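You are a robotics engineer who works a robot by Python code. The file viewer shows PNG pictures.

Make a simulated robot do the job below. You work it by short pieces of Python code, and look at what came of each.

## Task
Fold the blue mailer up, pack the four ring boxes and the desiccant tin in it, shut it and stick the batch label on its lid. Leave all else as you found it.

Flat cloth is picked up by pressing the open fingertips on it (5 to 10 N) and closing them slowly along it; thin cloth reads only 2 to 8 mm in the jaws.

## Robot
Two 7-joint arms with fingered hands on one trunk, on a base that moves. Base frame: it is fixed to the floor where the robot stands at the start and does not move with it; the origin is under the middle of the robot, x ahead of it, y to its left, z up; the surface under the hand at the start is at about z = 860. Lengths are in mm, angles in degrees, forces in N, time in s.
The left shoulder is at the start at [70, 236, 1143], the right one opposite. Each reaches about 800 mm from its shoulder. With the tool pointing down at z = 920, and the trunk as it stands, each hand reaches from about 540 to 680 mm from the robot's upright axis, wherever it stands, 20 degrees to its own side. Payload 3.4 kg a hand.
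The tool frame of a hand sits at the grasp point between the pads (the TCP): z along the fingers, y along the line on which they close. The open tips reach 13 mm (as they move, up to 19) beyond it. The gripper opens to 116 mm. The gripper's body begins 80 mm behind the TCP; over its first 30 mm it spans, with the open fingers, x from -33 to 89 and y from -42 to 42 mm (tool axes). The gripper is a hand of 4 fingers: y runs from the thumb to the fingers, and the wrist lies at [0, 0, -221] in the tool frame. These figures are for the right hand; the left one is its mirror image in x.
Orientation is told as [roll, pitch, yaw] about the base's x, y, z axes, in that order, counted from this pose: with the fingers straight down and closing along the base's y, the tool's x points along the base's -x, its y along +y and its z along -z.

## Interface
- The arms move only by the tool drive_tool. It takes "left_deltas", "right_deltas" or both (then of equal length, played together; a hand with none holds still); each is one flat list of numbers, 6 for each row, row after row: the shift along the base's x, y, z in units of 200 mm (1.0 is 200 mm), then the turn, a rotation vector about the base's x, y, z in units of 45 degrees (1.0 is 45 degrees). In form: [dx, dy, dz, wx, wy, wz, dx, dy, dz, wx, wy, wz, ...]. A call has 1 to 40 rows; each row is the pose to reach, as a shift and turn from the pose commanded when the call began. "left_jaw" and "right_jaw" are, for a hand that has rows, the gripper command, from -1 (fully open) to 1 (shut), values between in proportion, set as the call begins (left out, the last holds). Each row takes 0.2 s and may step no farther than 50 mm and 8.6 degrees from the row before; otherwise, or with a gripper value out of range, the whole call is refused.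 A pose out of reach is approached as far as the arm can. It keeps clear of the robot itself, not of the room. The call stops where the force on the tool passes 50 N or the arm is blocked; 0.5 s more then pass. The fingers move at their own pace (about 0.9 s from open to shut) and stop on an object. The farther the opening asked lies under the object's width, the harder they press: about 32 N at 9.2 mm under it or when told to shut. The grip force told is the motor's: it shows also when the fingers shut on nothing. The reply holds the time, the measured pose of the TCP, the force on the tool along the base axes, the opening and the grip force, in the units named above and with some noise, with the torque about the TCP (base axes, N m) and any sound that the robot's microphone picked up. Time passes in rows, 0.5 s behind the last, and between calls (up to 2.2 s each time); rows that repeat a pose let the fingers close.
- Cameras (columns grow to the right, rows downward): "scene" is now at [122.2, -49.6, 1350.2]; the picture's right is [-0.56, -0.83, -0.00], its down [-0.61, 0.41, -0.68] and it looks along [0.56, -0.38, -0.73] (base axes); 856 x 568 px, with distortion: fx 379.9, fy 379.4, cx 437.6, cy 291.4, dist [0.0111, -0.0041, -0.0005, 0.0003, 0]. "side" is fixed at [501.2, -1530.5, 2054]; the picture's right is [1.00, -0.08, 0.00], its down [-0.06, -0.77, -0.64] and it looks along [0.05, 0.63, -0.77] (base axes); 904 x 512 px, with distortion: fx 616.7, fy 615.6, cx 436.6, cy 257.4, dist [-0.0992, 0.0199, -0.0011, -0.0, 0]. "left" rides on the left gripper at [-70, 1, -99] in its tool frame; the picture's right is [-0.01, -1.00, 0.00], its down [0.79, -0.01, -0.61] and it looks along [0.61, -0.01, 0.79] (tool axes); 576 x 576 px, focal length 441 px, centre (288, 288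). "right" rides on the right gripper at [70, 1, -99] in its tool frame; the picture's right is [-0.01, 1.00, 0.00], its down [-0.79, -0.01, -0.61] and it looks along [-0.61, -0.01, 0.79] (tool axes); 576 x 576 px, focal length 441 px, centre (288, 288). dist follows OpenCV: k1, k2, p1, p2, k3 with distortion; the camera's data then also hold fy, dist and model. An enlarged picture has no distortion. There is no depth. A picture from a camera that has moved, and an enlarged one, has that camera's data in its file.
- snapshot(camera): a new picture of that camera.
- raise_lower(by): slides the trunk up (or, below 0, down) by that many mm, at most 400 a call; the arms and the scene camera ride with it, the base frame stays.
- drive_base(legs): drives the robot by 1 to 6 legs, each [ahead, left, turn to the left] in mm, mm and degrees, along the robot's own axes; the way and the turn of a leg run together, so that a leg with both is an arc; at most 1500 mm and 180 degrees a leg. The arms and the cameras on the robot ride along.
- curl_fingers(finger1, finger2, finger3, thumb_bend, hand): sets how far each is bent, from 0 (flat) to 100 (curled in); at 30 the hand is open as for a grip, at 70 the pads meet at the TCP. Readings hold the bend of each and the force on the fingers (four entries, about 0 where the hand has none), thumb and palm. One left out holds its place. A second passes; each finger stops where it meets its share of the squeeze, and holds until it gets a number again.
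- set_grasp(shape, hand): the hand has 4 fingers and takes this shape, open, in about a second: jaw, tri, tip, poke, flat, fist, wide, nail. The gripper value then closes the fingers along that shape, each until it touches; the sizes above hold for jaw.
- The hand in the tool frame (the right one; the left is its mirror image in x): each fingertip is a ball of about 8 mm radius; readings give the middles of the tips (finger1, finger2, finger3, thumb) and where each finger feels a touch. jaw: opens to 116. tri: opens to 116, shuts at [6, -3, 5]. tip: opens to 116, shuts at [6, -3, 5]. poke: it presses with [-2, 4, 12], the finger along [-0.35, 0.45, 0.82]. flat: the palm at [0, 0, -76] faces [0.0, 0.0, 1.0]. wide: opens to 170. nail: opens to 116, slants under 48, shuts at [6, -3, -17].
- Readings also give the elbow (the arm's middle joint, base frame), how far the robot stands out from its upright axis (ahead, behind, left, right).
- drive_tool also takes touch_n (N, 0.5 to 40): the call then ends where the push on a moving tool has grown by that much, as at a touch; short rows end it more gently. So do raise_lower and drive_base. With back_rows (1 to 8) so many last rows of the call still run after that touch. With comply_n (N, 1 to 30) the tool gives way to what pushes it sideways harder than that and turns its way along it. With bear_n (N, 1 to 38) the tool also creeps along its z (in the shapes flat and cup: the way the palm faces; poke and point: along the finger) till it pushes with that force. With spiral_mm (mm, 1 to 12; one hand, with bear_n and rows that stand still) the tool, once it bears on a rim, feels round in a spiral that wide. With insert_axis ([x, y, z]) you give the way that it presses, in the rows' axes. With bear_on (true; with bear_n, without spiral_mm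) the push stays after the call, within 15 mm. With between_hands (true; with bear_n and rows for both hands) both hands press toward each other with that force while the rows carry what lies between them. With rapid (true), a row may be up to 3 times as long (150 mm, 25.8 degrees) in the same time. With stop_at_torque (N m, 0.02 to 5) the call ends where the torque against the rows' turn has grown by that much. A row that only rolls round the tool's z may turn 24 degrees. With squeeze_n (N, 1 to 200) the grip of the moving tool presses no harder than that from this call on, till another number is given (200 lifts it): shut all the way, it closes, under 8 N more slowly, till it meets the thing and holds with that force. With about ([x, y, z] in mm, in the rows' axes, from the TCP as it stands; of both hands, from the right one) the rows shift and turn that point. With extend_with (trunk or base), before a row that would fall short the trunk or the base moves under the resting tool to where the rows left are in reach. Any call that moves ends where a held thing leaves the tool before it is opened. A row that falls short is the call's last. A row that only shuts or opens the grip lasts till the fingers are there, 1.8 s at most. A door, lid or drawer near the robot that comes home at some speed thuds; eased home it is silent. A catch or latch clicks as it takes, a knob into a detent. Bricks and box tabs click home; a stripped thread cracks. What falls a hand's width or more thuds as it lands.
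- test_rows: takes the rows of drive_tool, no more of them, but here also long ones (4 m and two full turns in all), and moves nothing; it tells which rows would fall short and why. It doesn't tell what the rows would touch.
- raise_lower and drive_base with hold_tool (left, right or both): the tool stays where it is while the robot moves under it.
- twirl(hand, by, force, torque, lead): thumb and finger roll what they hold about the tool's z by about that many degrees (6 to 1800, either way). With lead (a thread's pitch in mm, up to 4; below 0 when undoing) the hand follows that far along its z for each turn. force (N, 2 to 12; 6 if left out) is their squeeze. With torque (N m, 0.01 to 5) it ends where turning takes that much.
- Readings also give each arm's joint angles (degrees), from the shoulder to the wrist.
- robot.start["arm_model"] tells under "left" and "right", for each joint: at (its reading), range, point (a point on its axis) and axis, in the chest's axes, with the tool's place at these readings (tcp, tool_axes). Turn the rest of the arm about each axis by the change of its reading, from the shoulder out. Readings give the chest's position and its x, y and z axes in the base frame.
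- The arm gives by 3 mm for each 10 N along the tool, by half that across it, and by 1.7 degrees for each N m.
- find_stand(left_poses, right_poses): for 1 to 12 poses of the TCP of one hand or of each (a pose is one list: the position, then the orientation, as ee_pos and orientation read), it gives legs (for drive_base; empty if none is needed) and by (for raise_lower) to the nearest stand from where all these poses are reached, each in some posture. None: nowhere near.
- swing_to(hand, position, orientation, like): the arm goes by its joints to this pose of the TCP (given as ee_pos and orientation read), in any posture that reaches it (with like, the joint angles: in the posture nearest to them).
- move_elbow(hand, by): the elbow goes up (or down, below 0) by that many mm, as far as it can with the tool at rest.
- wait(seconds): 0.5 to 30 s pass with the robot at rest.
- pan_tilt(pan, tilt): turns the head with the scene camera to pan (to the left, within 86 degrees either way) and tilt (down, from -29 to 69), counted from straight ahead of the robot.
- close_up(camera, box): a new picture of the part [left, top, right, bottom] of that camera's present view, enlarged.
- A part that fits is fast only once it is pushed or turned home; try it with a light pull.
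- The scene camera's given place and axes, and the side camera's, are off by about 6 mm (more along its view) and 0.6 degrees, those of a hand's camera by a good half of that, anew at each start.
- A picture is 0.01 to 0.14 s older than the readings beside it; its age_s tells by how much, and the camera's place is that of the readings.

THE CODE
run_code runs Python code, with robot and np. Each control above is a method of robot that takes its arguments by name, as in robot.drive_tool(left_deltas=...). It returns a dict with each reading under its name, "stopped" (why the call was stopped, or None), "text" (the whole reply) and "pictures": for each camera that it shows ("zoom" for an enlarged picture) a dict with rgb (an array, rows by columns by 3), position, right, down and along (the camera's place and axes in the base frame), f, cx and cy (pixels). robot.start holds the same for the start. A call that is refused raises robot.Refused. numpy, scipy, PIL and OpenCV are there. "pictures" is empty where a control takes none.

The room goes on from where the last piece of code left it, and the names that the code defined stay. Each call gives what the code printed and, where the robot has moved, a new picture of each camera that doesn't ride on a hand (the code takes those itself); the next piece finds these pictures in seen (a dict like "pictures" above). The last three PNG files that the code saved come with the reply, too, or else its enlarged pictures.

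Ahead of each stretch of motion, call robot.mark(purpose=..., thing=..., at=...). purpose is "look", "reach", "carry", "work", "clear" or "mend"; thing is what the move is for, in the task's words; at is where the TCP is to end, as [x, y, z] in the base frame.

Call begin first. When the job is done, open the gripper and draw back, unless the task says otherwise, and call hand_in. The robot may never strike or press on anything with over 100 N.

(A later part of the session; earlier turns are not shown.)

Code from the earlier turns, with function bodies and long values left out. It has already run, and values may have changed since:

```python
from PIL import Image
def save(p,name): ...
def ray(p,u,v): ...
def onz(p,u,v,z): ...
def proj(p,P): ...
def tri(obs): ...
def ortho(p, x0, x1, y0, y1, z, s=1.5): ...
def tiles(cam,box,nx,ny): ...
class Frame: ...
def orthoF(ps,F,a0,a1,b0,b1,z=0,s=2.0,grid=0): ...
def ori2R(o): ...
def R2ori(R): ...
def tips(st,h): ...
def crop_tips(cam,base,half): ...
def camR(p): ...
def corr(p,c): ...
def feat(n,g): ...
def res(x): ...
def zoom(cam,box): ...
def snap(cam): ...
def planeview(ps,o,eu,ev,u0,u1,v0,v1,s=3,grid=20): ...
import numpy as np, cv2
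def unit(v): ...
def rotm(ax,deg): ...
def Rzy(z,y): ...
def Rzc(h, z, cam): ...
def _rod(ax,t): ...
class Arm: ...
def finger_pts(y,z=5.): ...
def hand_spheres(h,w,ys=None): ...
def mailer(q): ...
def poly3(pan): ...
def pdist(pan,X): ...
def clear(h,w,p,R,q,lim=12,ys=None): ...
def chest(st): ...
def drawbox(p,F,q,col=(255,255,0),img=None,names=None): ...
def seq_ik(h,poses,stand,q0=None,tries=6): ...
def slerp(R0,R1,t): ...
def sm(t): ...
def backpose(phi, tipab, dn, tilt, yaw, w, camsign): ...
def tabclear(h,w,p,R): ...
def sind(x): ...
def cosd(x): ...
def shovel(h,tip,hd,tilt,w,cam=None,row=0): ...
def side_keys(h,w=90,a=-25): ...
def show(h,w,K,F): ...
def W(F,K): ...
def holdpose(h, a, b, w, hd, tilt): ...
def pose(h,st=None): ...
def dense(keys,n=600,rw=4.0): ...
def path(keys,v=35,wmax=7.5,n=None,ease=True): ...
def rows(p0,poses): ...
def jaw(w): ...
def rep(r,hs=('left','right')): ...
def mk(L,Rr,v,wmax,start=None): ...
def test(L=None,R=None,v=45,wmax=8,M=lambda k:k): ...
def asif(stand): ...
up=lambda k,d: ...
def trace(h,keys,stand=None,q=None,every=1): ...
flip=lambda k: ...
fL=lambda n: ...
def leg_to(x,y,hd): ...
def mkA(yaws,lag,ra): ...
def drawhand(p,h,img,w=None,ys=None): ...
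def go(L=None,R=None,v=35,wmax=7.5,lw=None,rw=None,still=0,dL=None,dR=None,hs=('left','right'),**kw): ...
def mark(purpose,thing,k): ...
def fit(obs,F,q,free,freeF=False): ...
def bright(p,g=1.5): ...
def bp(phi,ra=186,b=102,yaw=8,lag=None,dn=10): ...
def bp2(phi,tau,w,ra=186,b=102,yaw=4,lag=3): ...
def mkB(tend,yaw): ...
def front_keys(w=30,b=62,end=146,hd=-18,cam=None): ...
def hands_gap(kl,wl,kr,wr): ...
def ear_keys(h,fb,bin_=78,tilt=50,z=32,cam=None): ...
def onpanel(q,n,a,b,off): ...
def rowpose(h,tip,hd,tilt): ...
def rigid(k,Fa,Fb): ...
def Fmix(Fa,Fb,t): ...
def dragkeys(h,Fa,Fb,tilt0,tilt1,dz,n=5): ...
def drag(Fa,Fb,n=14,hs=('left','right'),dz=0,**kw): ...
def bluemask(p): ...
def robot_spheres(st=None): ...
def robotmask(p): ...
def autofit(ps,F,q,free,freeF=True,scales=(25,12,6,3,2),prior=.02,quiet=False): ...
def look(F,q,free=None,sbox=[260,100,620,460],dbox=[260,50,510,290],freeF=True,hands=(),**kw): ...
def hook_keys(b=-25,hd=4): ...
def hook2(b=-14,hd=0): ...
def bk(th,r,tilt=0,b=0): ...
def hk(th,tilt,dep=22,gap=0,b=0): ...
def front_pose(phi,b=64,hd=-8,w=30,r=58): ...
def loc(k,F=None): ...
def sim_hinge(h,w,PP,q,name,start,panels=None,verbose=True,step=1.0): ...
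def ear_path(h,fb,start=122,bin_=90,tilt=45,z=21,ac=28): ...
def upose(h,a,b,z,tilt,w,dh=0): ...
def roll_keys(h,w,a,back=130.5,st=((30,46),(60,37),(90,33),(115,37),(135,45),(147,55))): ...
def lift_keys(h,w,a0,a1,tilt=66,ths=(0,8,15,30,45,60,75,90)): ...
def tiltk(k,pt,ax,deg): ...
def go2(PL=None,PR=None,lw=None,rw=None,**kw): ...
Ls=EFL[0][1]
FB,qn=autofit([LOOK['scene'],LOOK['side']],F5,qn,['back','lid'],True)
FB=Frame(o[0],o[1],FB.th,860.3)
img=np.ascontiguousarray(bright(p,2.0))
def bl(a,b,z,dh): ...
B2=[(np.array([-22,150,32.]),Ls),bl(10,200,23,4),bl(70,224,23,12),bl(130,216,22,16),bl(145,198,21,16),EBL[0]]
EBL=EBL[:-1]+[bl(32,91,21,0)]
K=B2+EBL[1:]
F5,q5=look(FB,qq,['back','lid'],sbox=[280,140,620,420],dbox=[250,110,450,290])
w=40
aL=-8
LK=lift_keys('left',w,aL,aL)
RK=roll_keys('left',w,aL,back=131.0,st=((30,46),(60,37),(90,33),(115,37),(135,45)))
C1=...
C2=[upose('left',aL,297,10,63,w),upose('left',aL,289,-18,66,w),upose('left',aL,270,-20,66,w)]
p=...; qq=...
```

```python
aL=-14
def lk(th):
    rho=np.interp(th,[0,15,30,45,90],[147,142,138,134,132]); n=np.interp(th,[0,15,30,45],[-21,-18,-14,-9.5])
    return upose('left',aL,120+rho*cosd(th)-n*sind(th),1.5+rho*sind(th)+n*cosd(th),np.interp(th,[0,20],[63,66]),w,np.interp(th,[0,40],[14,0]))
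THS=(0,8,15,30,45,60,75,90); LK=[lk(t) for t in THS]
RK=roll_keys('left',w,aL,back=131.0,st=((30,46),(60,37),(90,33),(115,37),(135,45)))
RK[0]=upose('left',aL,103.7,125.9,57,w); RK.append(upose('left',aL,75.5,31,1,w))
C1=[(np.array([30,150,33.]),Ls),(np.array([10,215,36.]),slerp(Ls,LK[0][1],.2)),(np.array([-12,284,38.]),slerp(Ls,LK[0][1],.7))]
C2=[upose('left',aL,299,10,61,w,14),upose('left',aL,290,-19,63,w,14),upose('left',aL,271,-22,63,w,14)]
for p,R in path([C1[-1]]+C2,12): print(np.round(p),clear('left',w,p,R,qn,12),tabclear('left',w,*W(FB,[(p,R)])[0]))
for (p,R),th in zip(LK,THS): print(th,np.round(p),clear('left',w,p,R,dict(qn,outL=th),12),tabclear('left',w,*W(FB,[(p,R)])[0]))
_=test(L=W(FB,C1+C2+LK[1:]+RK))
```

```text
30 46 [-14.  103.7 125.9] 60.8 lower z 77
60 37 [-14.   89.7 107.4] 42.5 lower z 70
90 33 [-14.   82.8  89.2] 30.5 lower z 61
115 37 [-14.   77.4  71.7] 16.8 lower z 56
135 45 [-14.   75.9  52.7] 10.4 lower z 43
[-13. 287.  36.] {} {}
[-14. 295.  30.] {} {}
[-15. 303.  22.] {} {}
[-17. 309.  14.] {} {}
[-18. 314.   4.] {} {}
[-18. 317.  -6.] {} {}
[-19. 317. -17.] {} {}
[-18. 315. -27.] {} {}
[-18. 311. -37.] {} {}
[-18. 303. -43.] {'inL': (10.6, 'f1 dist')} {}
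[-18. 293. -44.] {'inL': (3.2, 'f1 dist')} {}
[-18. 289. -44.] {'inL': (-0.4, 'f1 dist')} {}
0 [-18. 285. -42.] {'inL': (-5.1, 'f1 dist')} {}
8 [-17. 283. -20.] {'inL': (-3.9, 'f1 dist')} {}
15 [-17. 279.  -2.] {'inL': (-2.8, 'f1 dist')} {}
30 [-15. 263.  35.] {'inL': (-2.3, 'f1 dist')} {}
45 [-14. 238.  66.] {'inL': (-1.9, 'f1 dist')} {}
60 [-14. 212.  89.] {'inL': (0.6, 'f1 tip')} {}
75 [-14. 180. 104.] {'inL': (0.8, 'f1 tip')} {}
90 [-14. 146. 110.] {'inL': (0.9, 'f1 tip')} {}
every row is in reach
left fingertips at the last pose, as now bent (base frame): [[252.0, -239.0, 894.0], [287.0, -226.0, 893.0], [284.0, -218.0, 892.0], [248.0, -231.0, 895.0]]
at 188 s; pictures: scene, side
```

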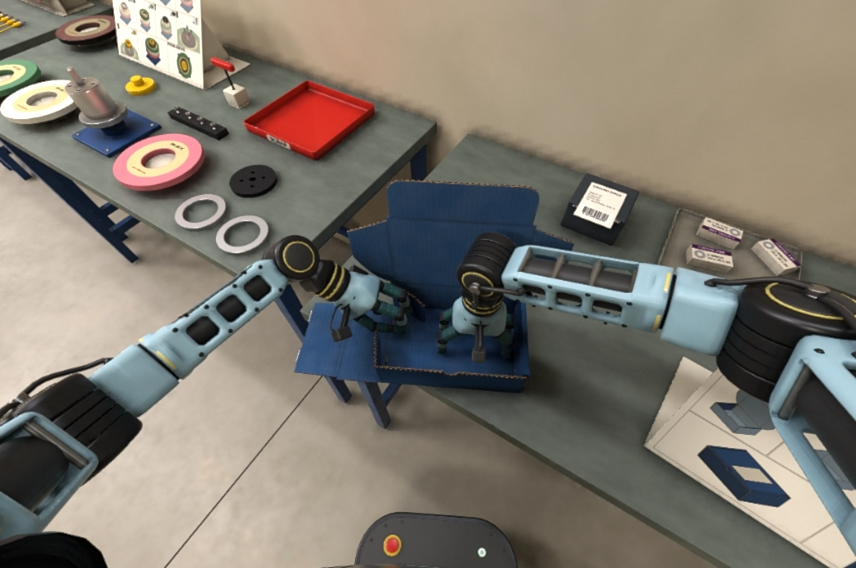

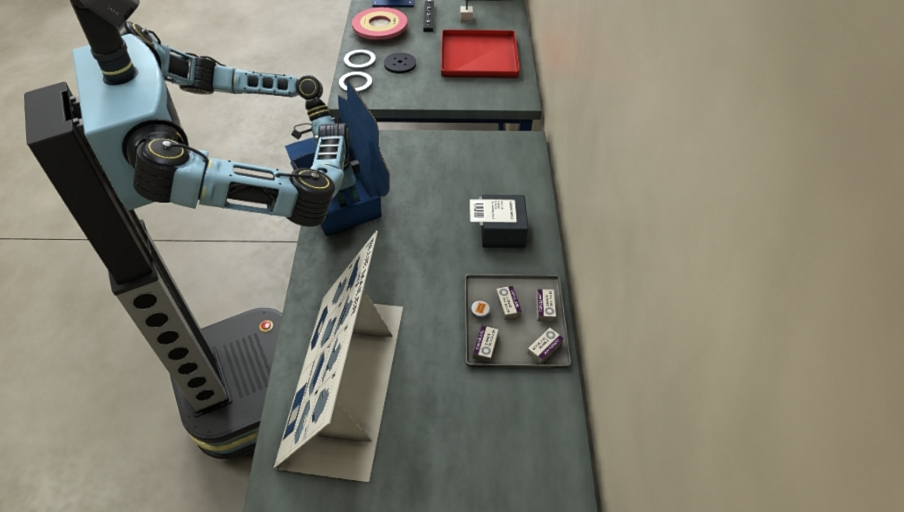

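```python
mark('reach','left side wall of the blue mailer',W(FB,[C2[-1]])[0])
r=go(L=W(FB,C1),v=38,hs=('left',))
r=go(L=W(FB,C2),v=25,lw=w,hs=('left',))
if r['stopped'] is None and abs(r['left_width']-w)<4:
    mark('work','left side wall of the blue mailer',W(FB,[LK[-1]])[0])
    r=go(L=W(FB,LK[1:5]),v=16)
qq=dict(qn,outL=38,inL=18,earFL=80,earBL=80)
F5,q5=look(FB,qq,['back','lid','outL','inL'],sbox=[240,200,520,440],dbox=[250,80,410,240])
pl=snap('left'); Image.fromarray(drawbox(pl,FB,q5,img=np.ascontiguousarray(bright(pl,1.7)))).save('c.png')
```

```text
rows 7
t 190.3 stopped: None
  left [203.7, -59.5, 899.1] [57.8, 0.5, -148.6] F [-0.5, 0.6, -0.5] T [0.03, -0.01, -0.03] w 0.0 g 32.0 ff [0.0, 0.0, 0.0, 0.0, 0.0, 0.0] q [8, 52, -23, 75, 116, -71, -101]
  > right_touch: [[19.3, 61.1, 11.3], [-17.5, 59.8, 11.9], [-17.3, -60.7, 12.3], [19.3, -61.3, 10.6]]
  > left joints allow a turn about the tool's z of: [70.0, -290.0]
  > stops so far: 1, the hardest at 53 N
rows 7
t 192.1 stopped: None
  left [193.1, -59.2, 816.7] [63.0, 0.1, -143.9] F [-0.1, 1.1, -0.4] T [-0.03, 0.01, 0.01] w 39.9 g 0.0 ff [0.8, 0.1, 0.1, 0.0, 0.0, 0.0] q [12, 40, -25, 51, 120, -73, -119]
  > left_touch: [[-19.1, 45.9, -12.2], -, -, -]
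  > right_touch: [[20.5, 60.9, 12.1], [-17.7, 59.7, 11.9], [-17.7, -61.3, 12.8], [19.2, -60.6, 12.0]]
  > left joints allow a turn about the tool's z of: [50.0, -300.0]
  > stops so far: 1, the hardest at 53 N
rows 10
t 194.6 stopped: None
  left [217.3, -105.9, 926.5] [65.8, -0.1, -158.0] F [-0.1, 0.6, -1.2] T [-0.03, 0.02, -0.01] w 40.0 g 0.1 ff [1.3, 0.1, 0.0, 0.1, 0.0, 0.0] q [14, 47, -25, 73, 118, -80, -103]
  right [338.3, -355.5, 875.3] [0.1, -0.2, 21.7] F [0.0, -0.6, 17.2] T [-0.1, -0.09, -0.05] w 96.2 g 0.1 ff [4.7, 3.0, 6.4, 0.0, 2.6, 0.1] q [64, 20, -94, 84, -113, 75, 158]
  > left_touch: [[-19.7, 34.9, 8.3], -, -, -]
  > right_touch: [[19.0, 60.6, 12.0], [-18.2, 60.2, 11.8], [-18.6, -61.2, 12.8], [19.7, -60.0, 12.1]]
  > left joints allow a turn about the tool's z of: [70.0, -290.0]
  > stops so far: 1, the hardest at 53 N
fit [ 318.8 -318.8] 21.9 {'back': 87.0, 'lid': -2.7, 'earBL': 80, 'earBR': 90, 'front': 88, 'earFL': 80, 'earFR': 90, 'outR': 90, 'inR': 180, 'outL': 34.4, 'inL': 22.1} median 0.77 n 458
at 195 s; pictures: scene, side, a.png, b.png, c.png
```

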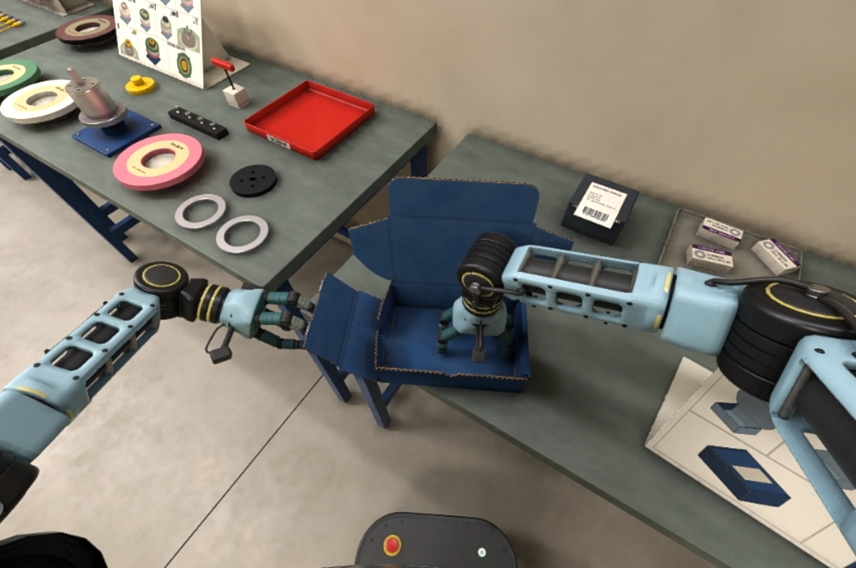

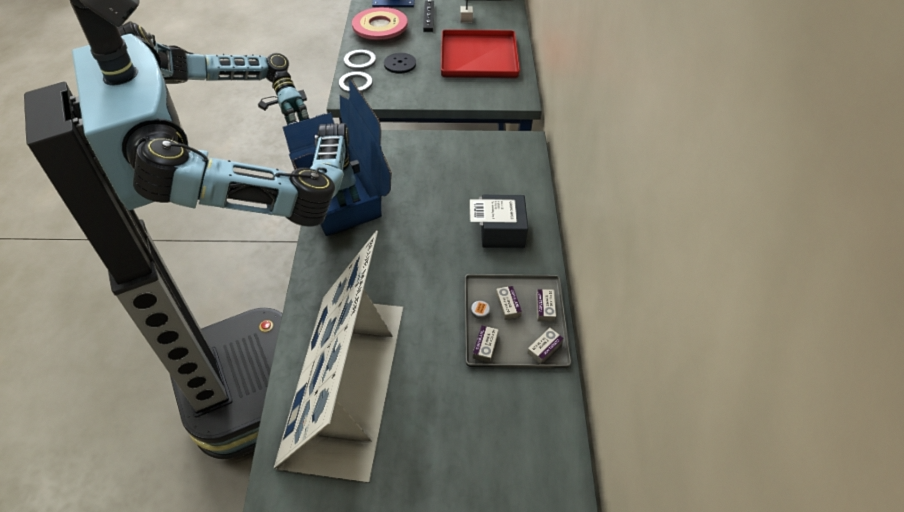

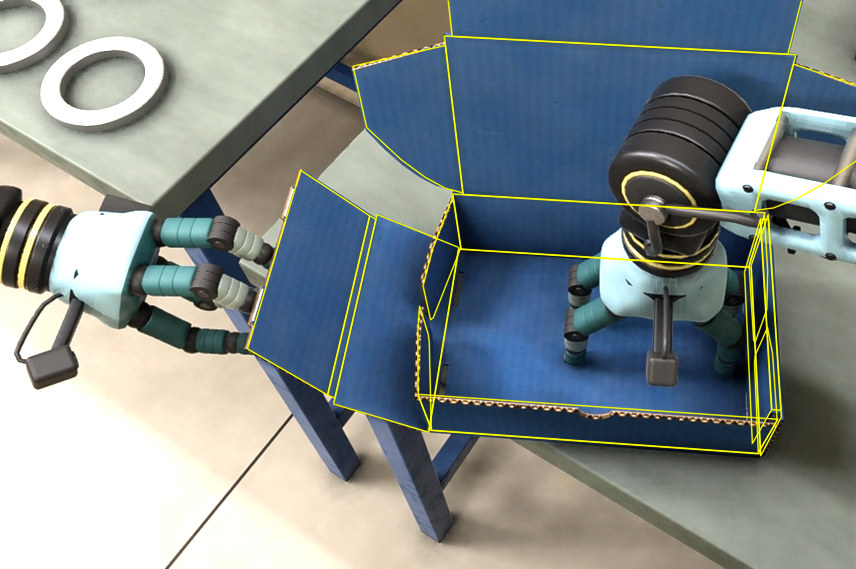

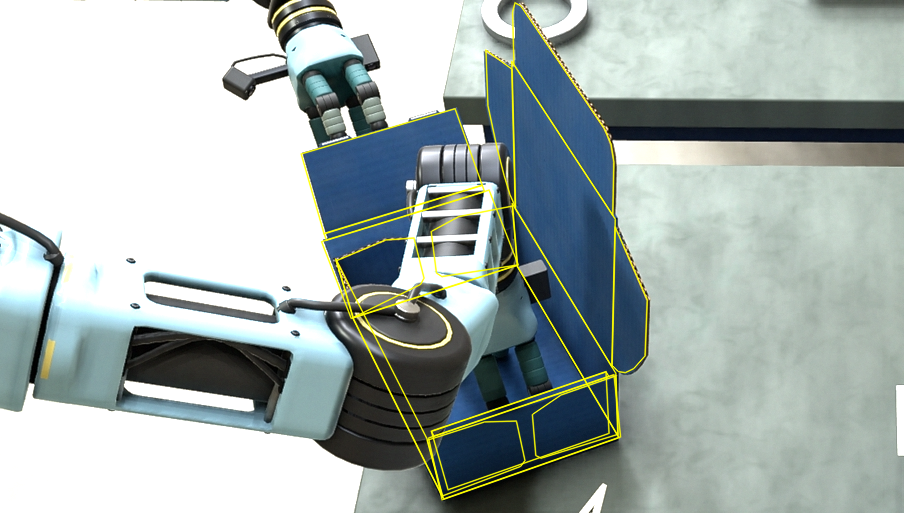

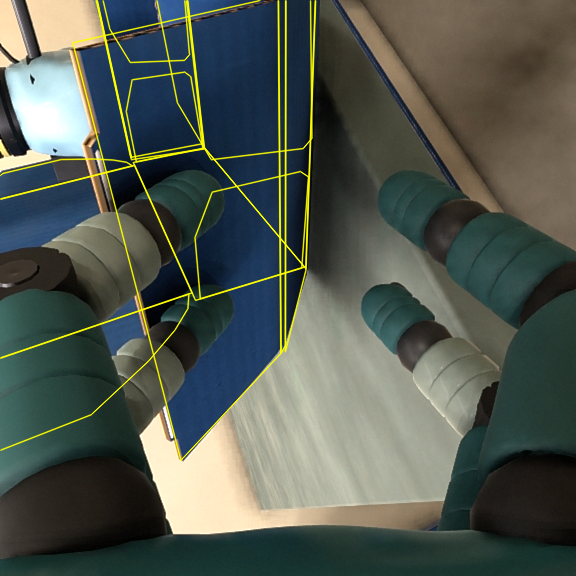

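```python
o=FB.w(np.array([0,1.5,0.])); FL=Frame(o[0],o[1],FB.th,860.3)
K=W(FL,LK[5:]+RK)
mark('work','left side wall of the blue mailer',K[-1])
r=go(L=K,v=[16]*6+[14,12,12,12],wmax=6)
print(FB.l(tips(r,'left')))
qq=dict(qn,outL=90,inL=145,earFL=90,earBL=90)
F5,q5=look(FB,qq,None,sbox=[300,250,500,420],dbox=[250,80,410,240])
pl=snap('left'); Image.fromarray(drawbox(pl,FB,qq,img=np.ascontiguousarray(bright(pl,1.7)))).save('c.png')
```

```text
rows 20
t 199.2 stopped: None
  left [267.4, -229.2, 897.6] [1.2, -0.1, -158.2] F [-0.2, -0.3, 2.1] T [-0.05, -0.03, 0.02] w 40.7 g 0.0 ff [1.1, 1.0, 0.0, 0.1, 0.0, 0.1] q [43, 30, -66, 97, 51, -91, -32]
  right [338.5, -355.5, 875.2] [0.0, -0.1, 21.8] F [-1.3, 1.4, 15.1] T [-0.23, -0.02, -0.03] w 96.3 g 0.1 ff [1.6, 4.3, 0.8, 0.0, 9.1, 0.1] q [64, 20, -94, 84, -113, 75, 158]
  > left_touch: [[-19.1, 23.2, 8.1], [18.6, 22.6, 7.9], -, -]
  > right_touch: [[19.4, 59.4, 11.3], [-17.8, 61.1, 11.5], [-19.1, -57.8, 11.7], [18.7, -60.4, 12.2]]
  > left joints allow a turn about the tool's z of: [150.0, -240.0]
  > stops so far: 1, the hardest at 53 N
[[-33.   75.8  34.1]
 [  3.5  74.9  33.6]
 [  4.6 132.3  31.9]
 [-32.3 132.   31.7]]
at 199 s; pictures: scene, side, a.png, b.png, c.png
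```

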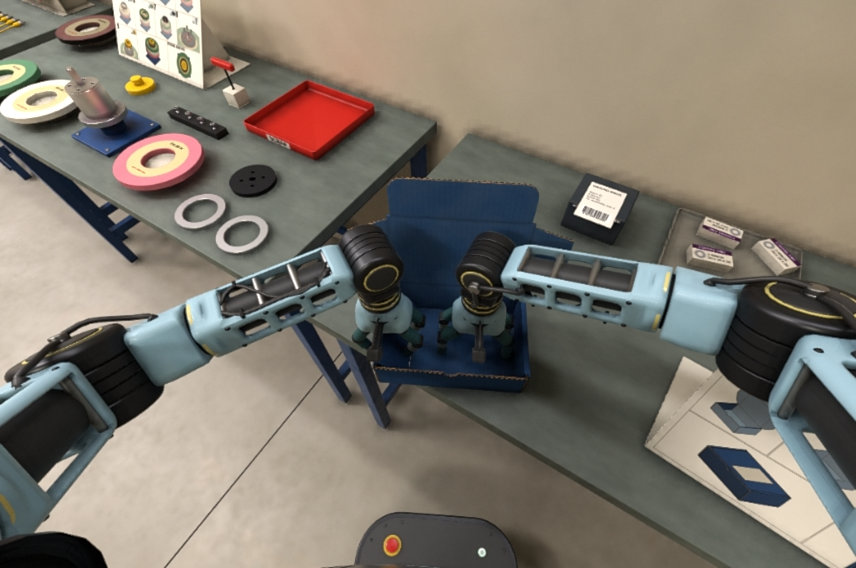

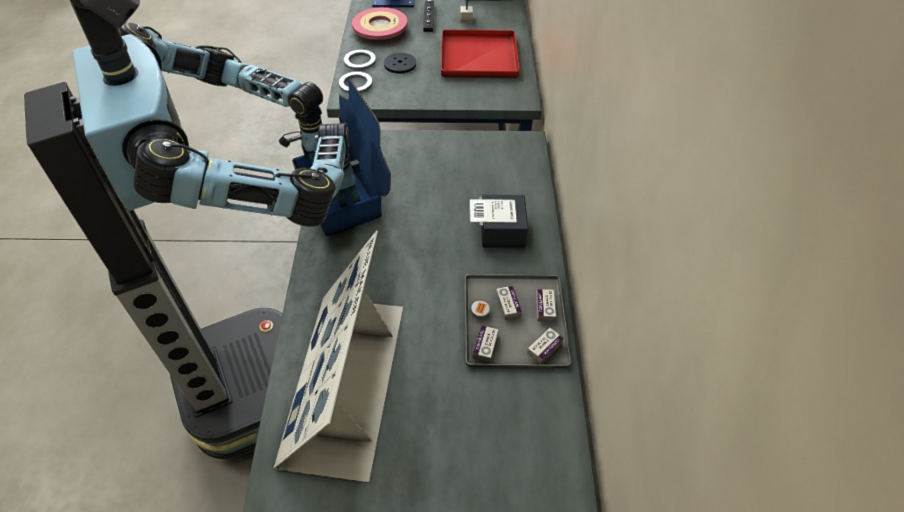

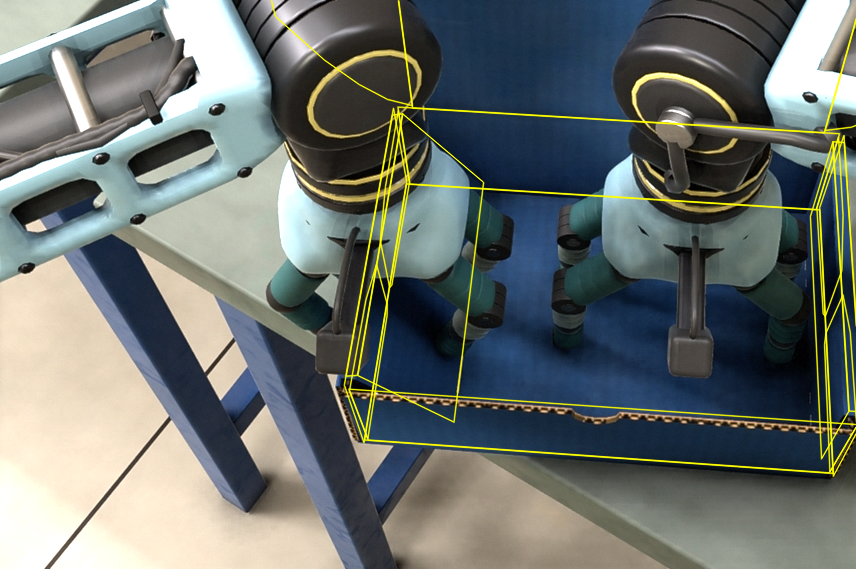

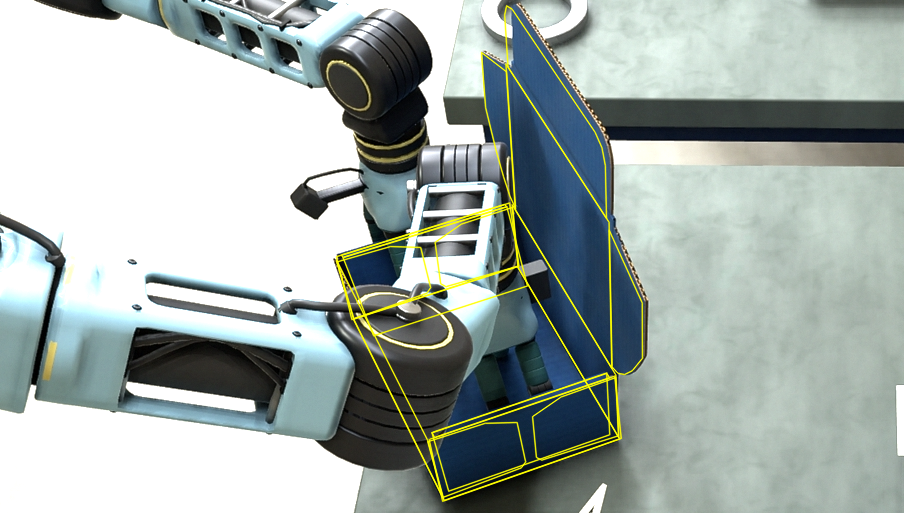

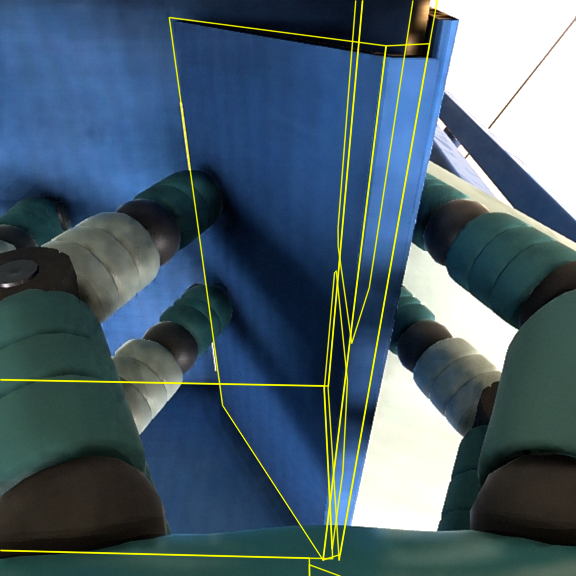

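```python
Lv=Rzc('left',(0,0,-1),(-1,0,0))
k=W(FB,[(np.array([-14,118.5,34.]),Lv)])
mark('work','left inner wall of the blue mailer',k[0])
r=go(L=k,v=8,still=3,lw=0,squeeze_n=6,hs=('left',))
print(r['left_fingertips'])
r=rep(robot.drive_tool(left_deltas=[0.]*6*4,left_jaw=1,squeeze_n=200))
print(r['left_fingertips']); print(FB.l(tips(r,'left')))
if r['left_fingertips'][0][1]-r['left_fingertips'][3][1]<24 and 'click' not in r['text']:
    r=go(L=[up(pose('left'),-4)],v=1.5,still=2,lw=0,squeeze_n=3)
    print(FB.l(tips(r,'left')))
p1=zoom('left',[236,0,376,140]); Image.fromarray(bright(p1,1.9)).save('a.png')
p2=zoom('scene',[360,330,430,390]); Image.fromarray(bright(p2,2.6)).save('b.png')
```

```text
rows 5
t 200.8 stopped: None
  left [261.9, -214.6, 894.0] [0.0, -0.2, -158.3] F [-0.8, 1.0, 1.0] T [0.0, -0.02, -0.01] w 15.7 g 6.4 ff [0.9, 1.4, 1.7, 0.1, 1.6, 0.0] q [43, 31, -66, 98, 51, -91, -33]
  > left_touch: [[-19.3, 24.7, 7.4], [18.5, 24.9, 8.5], [19.0, -2.9, 4.7], [-20.0, -2.4, 4.6]]
  > right_touch: [[18.4, 57.8, 11.6], [-19.5, 61.2, 11.8], [-18.8, -58.1, 12.3], [18.4, -61.3, 11.6]]
  > left joints allow a turn about the tool's z of: [150.0, -240.0]
  > stops so far: 1, the hardest at 53 N
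[[-18.9, 32.0, 4.7], [19.4, 31.6, 5.8], [19.3, -8.8, 5.6], [-18.6, -10.0, 5.5]]
t 202.2 stopped: None
  left [261.9, -212.7, 891.4] [-0.3, -0.2, -158.1] F [-2.5, 4.8, 1.0] T [-0.05, 0.11, 0.02] w 11.5 g 32.1 ff [22.8, 22.2, 25.6, 0.1, 25.3, 0.0] q [43, 31, -66, 98, 51, -91, -33]
  right [339.0, -355.7, 875.5] [0.2, 0.0, 21.8] F [1.5, -1.3, 17.2] T [-0.13, 0.07, 0.04] w 97.6 g 0.2 ff [7.5, 0.8, 4.4, 0.0, 4.7, 0.1] q [64, 21, -94, 84, -113, 75, 157]
  > left_touch: [[-18.9, 10.6, 2.3], [18.7, 11.9, 2.1], [19.3, 1.1, 1.5], [-19.1, 1.6, 0.8]]
  > right_touch: [[17.5, 60.6, 12.5], [-18.9, 56.4, 12.8], [-19.0, -60.9, 12.3], [17.9, -61.0, 12.3]]
  > left joints allow a turn about the tool's z of: [150.0, -240.0]
  > stops so far: 1, the hardest at 53 N
[[-19.5, 15.8, 2.2], [19.2, 15.8, 1.6], [19.1, -2.1, 1.7], [-19.0, -2.1, 0.6]]
[[-32.7 105.6  28.9]
 [  6.  105.6  29.4]
 [  5.9 123.5  29.3]
 [-32.2 123.5  30.6]]
rows 5
t 203.8 stopped: None
  left [262.7, -213.7, 889.8] [-0.2, 0.2, -158.0] F [-1.1, 3.6, 2.5] T [-0.01, -0.03, 0.0] w 10.1 g 2.8 ff [0.0, 0.0, 2.8, 0.1, 1.3, 0.0] q [43, 31, -66, 98, 51, -91, -33]
  right [340.5, -354.6, 875.1] [0.0, 0.0, 21.8] F [0.1, -2.2, 15.5] T [-0.17, 0.01, 0.0] w 95.6 g 0.2 ff [4.1, 2.4, 3.7, 0.0, 5.4, 0.1] q [64, 20, -94, 84, -113, 75, 157]
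  > left_touch: [-, -, [18.6, 1.6, 2.8], [-17.8, 1.1, 3.8]]
  > right_touch: [[19.3, 60.9, 11.7], [-18.0, 60.7, 11.7], [-18.2, -60.7, 12.7], [19.4, -61.6, 10.9]]
  > left joints allow a turn about the tool's z of: [150.0, -240.0]
  > stops so far: 1, the hardest at 53 N
[[-31.7  99.3  26.6]
 [  6.9  97.7  25.4]
 [  6.5 125.   26.2]
 [-30.7 125.9  25.8]]
at 204 s; pictures: scene, side, a.png, b.png
```

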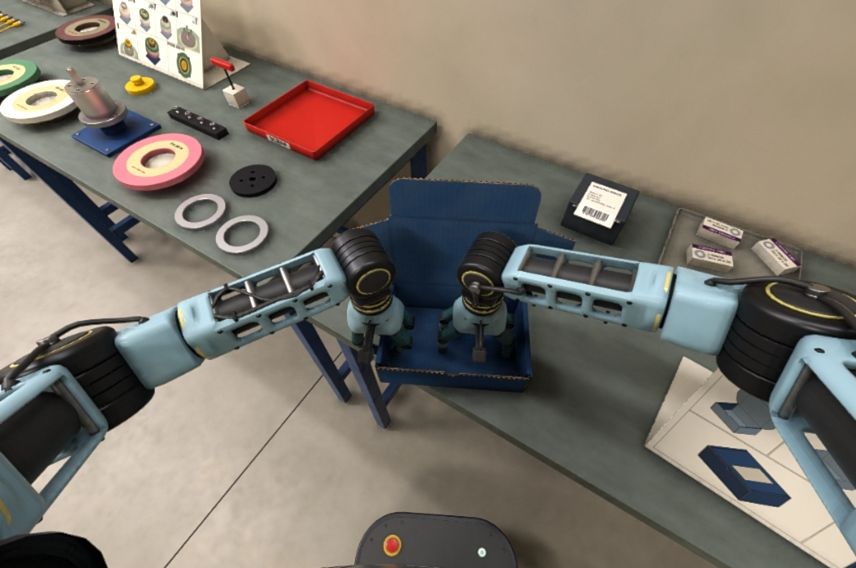

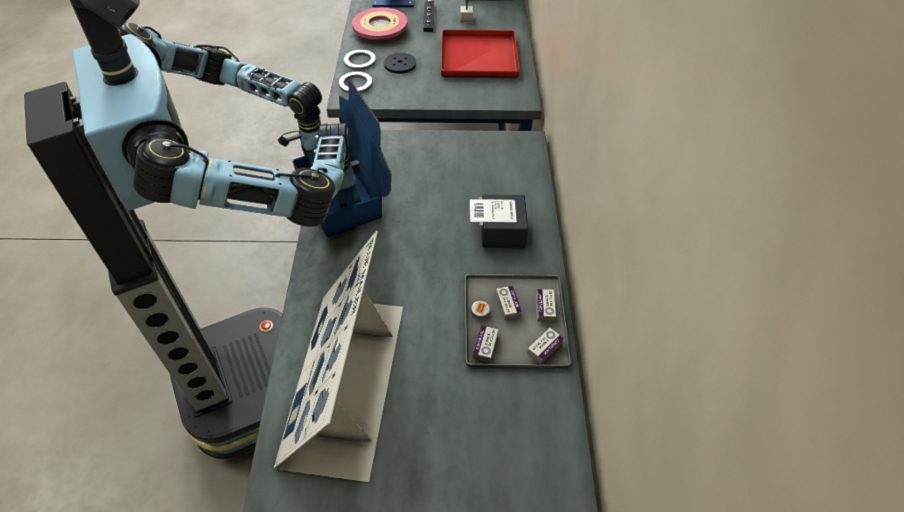

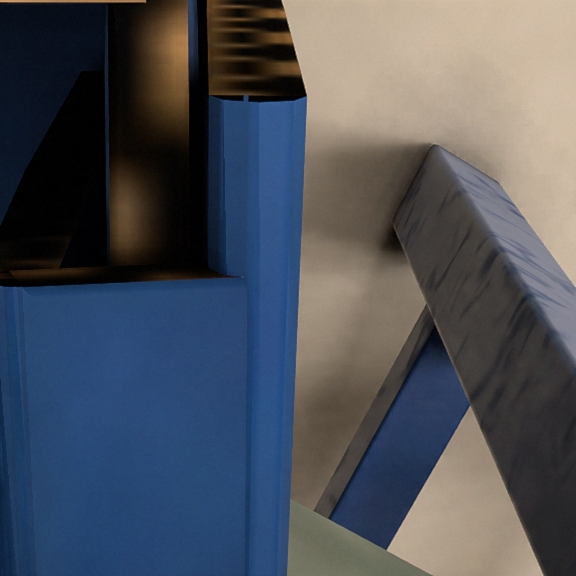

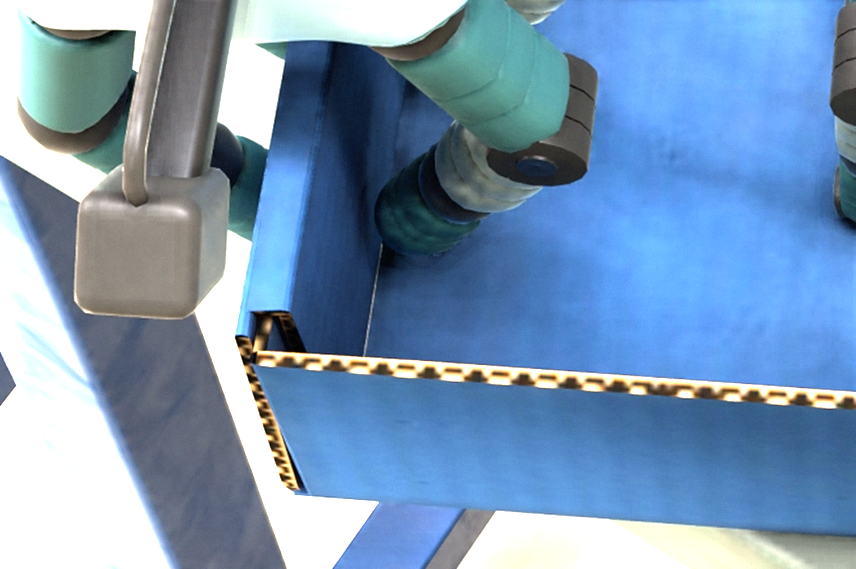

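```python
p2=zoom('scene',[378,340,408,380]); Image.fromarray(bright(p2,3.0)).save('a.png')
pl=snap('left'); Image.fromarray(bright(pl,2.2)).save('b.png')
pr=snap('right'); Image.fromarray(bright(pr,2.2)).save('c.png')
print(r['left_fingertips'], r['left_bend'])
```

```text
[[-18.9, 20.9, 2.8], [19.6, 22.5, 4.1], [19.3, -4.8, 3.4], [-17.9, -5.7, 3.7]] [61.0, 61.0, 72.0, 71.0]
at 204 s; pictures: a.png, b.png, c.png
```

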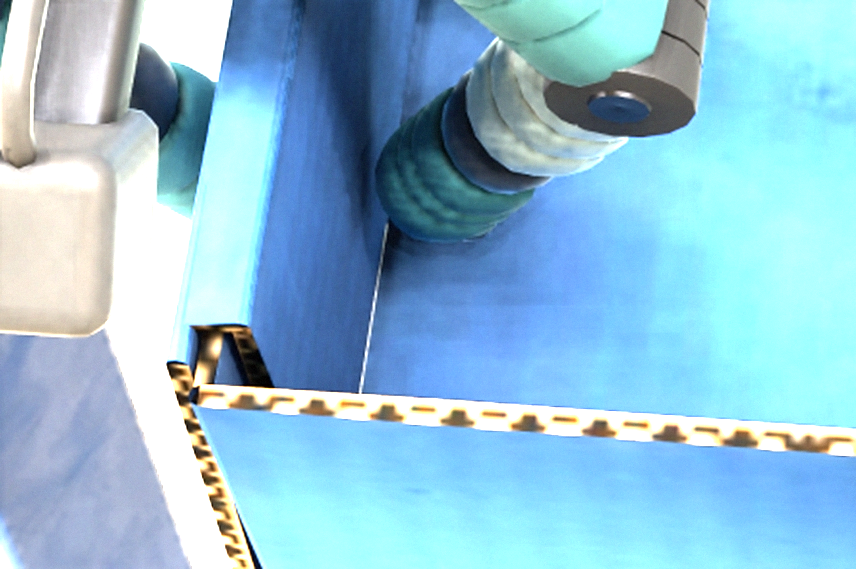

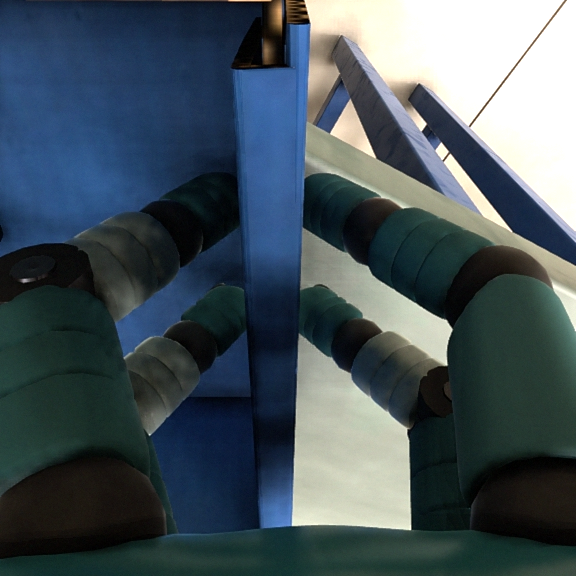

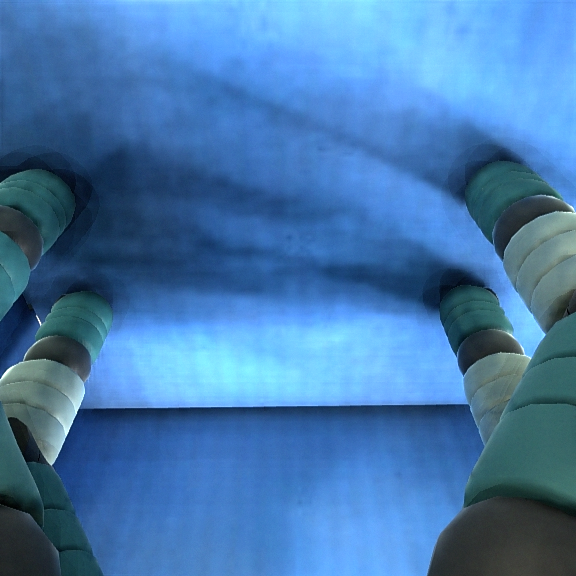

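```python
P,R=pose('left')
k=(P+FB.R@np.array([0,3.0,0.]),R)
mark('work','left inner wall of the blue mailer',k)
r=go(L=[k],v=3,still=4,lw=0,squeeze_n=200)
print(r['left_fingertips']); print(FB.l(tips(r,'left')), FB.R.T@np.array(r['left_mean force']))
p2=zoom('scene',[378,340,408,380]); Image.fromarray(bright(p2,3.0)).save('a.png')
```

```text
rows 5
t 205.7 stopped: None
  left [260.7, -212.5, 889.8] [-0.1, 0.2, -158.1] F [-0.1, -0.3, -0.3] T [0.03, -0.09, 0.05] w 8.9 g 31.7 ff [24.0, 25.5, 26.1, 0.0, 23.0, 0.1] q [43, 32, -66, 98, 51, -90, -33]
  right [340.5, -354.3, 875.1] [0.0, -0.1, 21.9] F [-0.9, 0.4, 15.1] T [-0.18, -0.06, -0.13] w 95.2 g 0.1 ff [0.7, 5.1, 2.9, 0.1, 6.3, 0.0] q [64, 20, -94, 84, -113, 75, 158]
  > left_touch: [[-18.7, 12.5, 1.8], [18.7, 12.4, 2.1], [18.4, 3.0, 2.5], [-18.6, 3.7, 2.0]]
  > right_touch: [[19.4, 56.8, 11.6], [-18.0, 60.6, 12.0], [-17.9, -60.1, 11.8], [19.1, -60.6, 10.3]]
  > left joints allow a turn about the tool's z of: [150.0, -240.0]
  > stops so far: 1, the hardest at 53 N
[[-18.3, 16.9, 1.4], [19.2, 17.3, 2.6], [18.4, -0.8, 1.7], [-18.2, -1.9, 1.8]]
[[-32.5 105.2  28. ]
 [  5.  104.8  26.9]
 [  4.2 122.9  27.9]
 [-32.4 124.   27.6]] [-0.6  0.5 -0.2]
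at 206 s; pictures: scene, side, a.png
```

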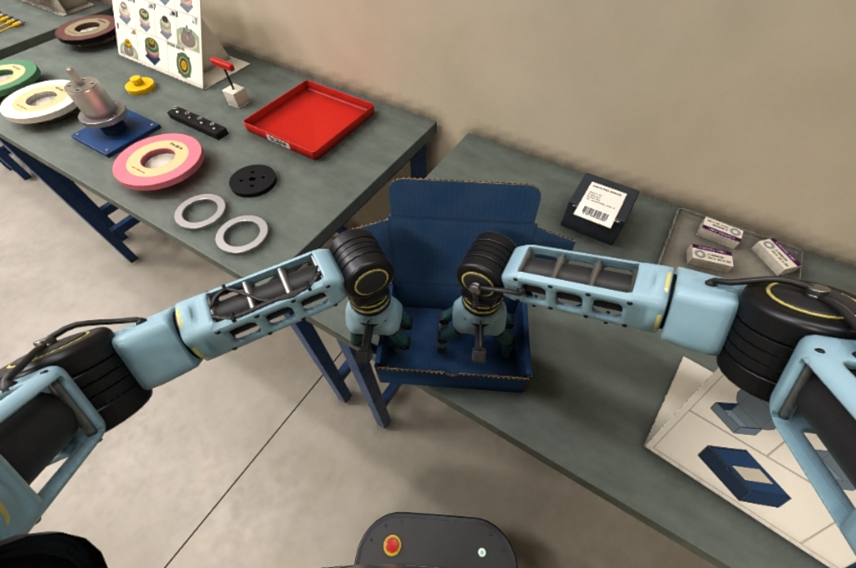

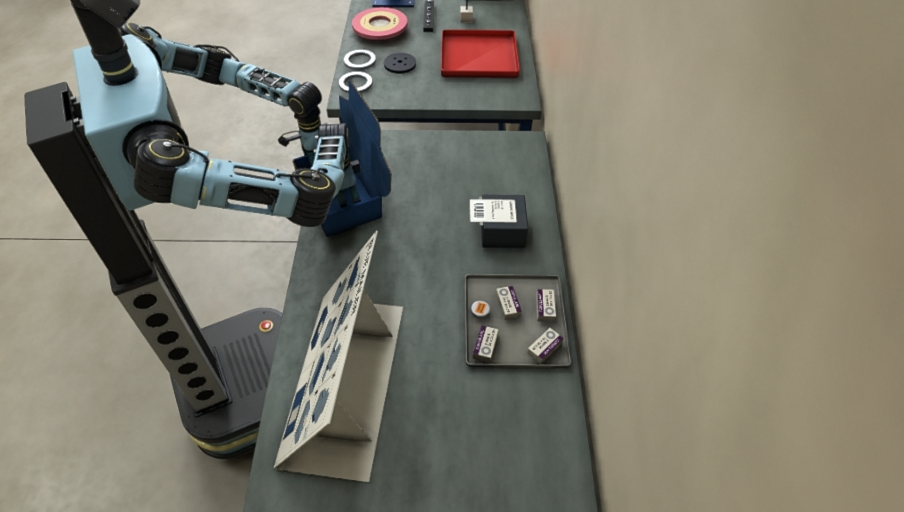

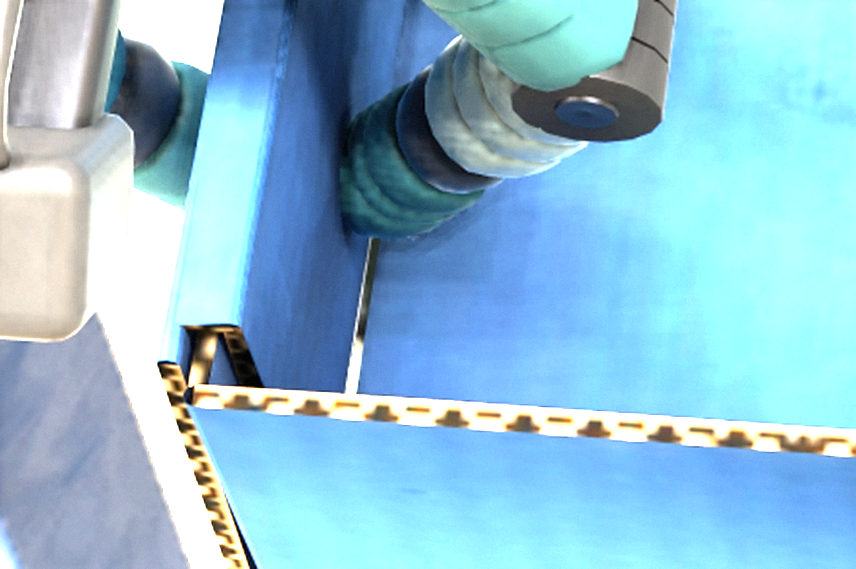

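```python
r=rep(robot.drive_tool(left_deltas=list(np.r_[FB.R@np.array([0,2.6,0])/200,0,0,0])*2),('left',))
print(FB.R.T@np.array(r['left_contact_force']))
d=lambda z:list(np.r_[np.array([0,0,z])/200,0,0,0])
r=rep(robot.drive_tool(left_deltas=d(-1.5)+d(-3)+d(-3)*3,left_jaw=1,squeeze_n=3.5))
print(r['left_fingertips']); print(FB.l(tips(r,'left')), FB.R.T@np.array(r['left_mean force']))
p2=zoom('scene',[378,340,408,380]); Image.fromarray(bright(p2,3.0)).save('a.png')
```

```text
t 206.4 stopped: None
  left [260.4, -212.3, 889.8] [0.0, 0.3, -158.1] F [2.9, -4.6, 0.2] T [0.0, -0.08, 0.04] w 8.9 g 31.6 ff [25.7, 26.8, 25.7, 0.0, 21.7, 0.1] q [43, 32, -66, 98, 51, -90, -33]
  > left_touch: [[-18.7, 11.9, 2.2], [19.6, 13.3, 2.5], [19.5, 2.6, 2.6], [-18.8, 3.2, 1.2]]
  > right_touch: [[19.0, 62.1, 12.0], [-18.1, 56.5, 11.9], [-18.3, -61.0, 12.4], [19.8, -59.4, 12.0]]
  > left joints allow a turn about the tool's z of: [150.0, -250.0]
  > stops so far: 1, the hardest at 53 N
[ 1.  -5.3  0.2]
t 208.0 stopped: None
  left [260.5, -209.0, 888.4] [-0.1, 0.0, -158.1] F [0.9, -1.9, 1.7] T [-0.02, -0.04, -0.03] w 10.3 g 3.8 ff [0.9, 0.9, 0.7, 0.0, 0.0, 0.0] q [43, 32, -66, 98, 51, -90, -33]
  right [340.5, -354.3, 874.8] [0.1, 0.0, 21.9] F [-0.9, -0.4, 13.9] T [-0.14, 0.09, -0.02] w 92.5 g 0.2 ff [6.0, 0.4, 3.0, 0.0, 5.0, 0.0] q [64, 20, -94, 84, -113, 75, 157]
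  > left_touch: [[-19.2, 14.8, 3.9], [19.0, 15.1, 2.8], [19.3, 3.8, 1.3], -]
  > right_touch: [[19.2, 60.6, 11.7], [-19.4, 56.0, 12.1], [-17.6, -60.8, 10.7], [19.5, -60.6, 11.8]]
  > left joints allow a turn about the tool's z of: [150.0, -250.0]
  > stops so far: 1, the hardest at 53 N
[[-18.4, 21.7, 3.9], [19.0, 22.1, 3.2], [18.6, -1.7, 1.7], [-19.2, -4.6, 3.0]]
[[-31.5 103.7  24.2]
 [  5.9 103.3  24.9]
 [  5.5 127.1  26.4]
 [-32.3 130.   25.1]] [ 0.2 -3.   1.9]
at 208 s; pictures: scene, side, a.png
```

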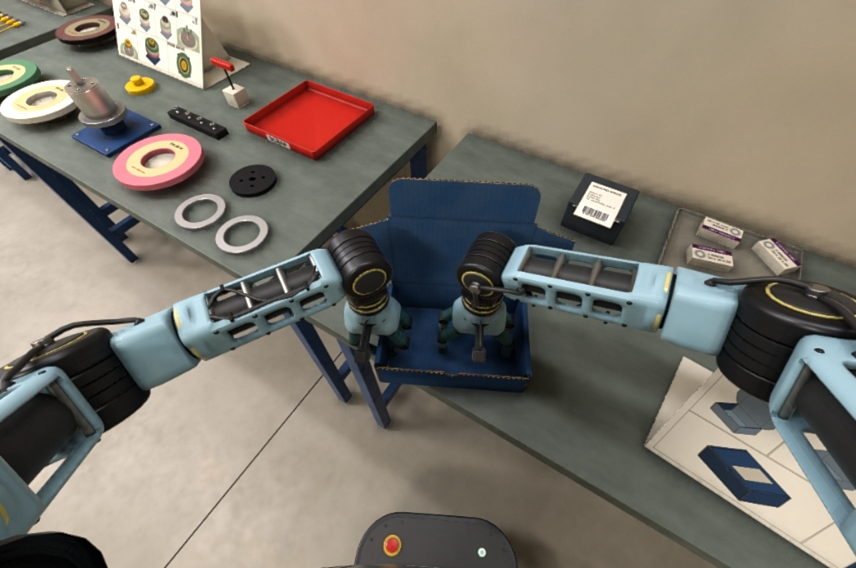

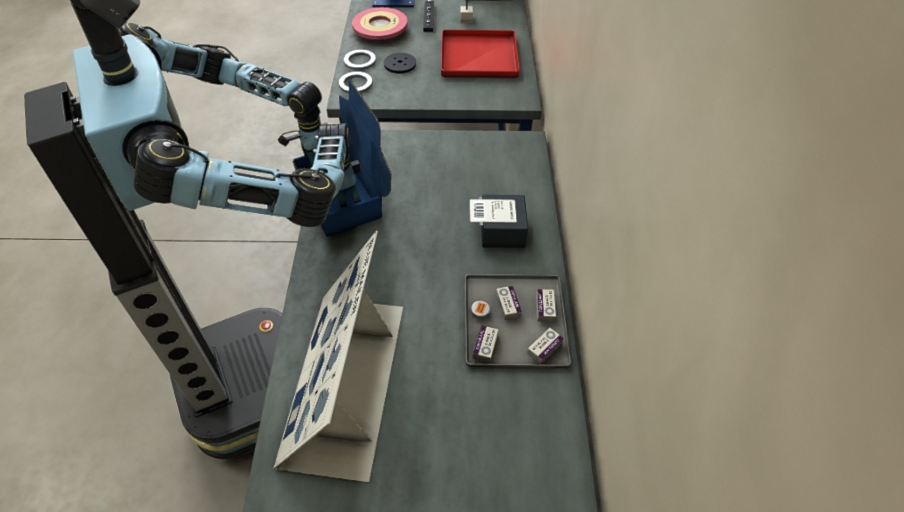

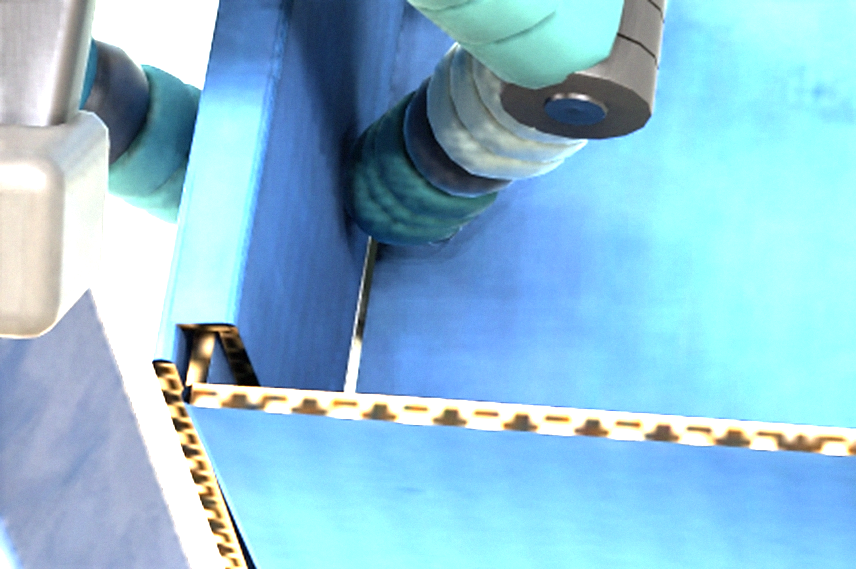

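```python
def dd(a=0,b=0,z=0,F=None): return [float(x) for x in np.r_[(F or FB).R@np.array([a,b,z])/200,0,0,0]]
rws=dd()+dd(0,-.5,0)+dd(0,-1,0)
for z in (-2,-4,-6,-8,-9.5,-9.5): rws+=dd(0,-1,z)
r=rep(robot.drive_tool(left_deltas=rws,left_jaw=1,squeeze_n=14))
print(r['left_fingertips']); print(FB.l(tips(r,'left')), FB.R.T@np.array(r['left_contact_force']))
p2=zoom('scene',[378,340,408,380]); Image.fromarray(bright(p2,3.0)).save('a.png')
```

```text
t 210.6 stopped: None
  left [261.9, -210.4, 885.7] [0.4, 0.3, -158.1] F [-4.0, 1.0, 20.2] T [-0.23, -0.09, -0.02] w 8.0 g 13.7 ff [11.4, 11.9, 14.4, 0.1, 11.5, 0.0] q [42, 32, -66, 97, 51, -89, -34]
  right [340.2, -354.4, 875.4] [-0.1, -0.3, 21.7] F [1.5, 1.6, 14.0] T [-0.22, -0.09, -0.02] w 98.4 g 0.2 ff [0.6, 4.3, 2.5, 0.0, 7.0, 0.1] q [64, 20, -94, 83, -113, 75, 157]
  > left_touch: [[-19.2, 14.1, 2.8], [18.8, 14.0, 2.6], [19.4, 4.8, 1.8], [-18.9, 5.3, 0.9]]
  > right_touch: [[19.1, 56.9, 12.0], [-17.1, 61.3, 11.7], [-16.5, -59.1, 11.6], [19.4, -61.4, 11.6]]
  > left joints allow a turn about the tool's z of: [150.0, -250.0]
  > stops so far: 1, the hardest at 53 N
[[-18.4, 18.5, 2.9], [19.3, 19.3, 3.0], [19.4, -0.3, 2.0], [-19.2, -0.5, 1.1]]
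[[-30.7 105.   22.5]
 [  7.  104.2  22.6]
 [  7.1 123.8  23.5]
 [-31.5 124.   24.2]] [-3.3  2.4 20.2]
at 211 s; pictures: scene, side, a.png
```

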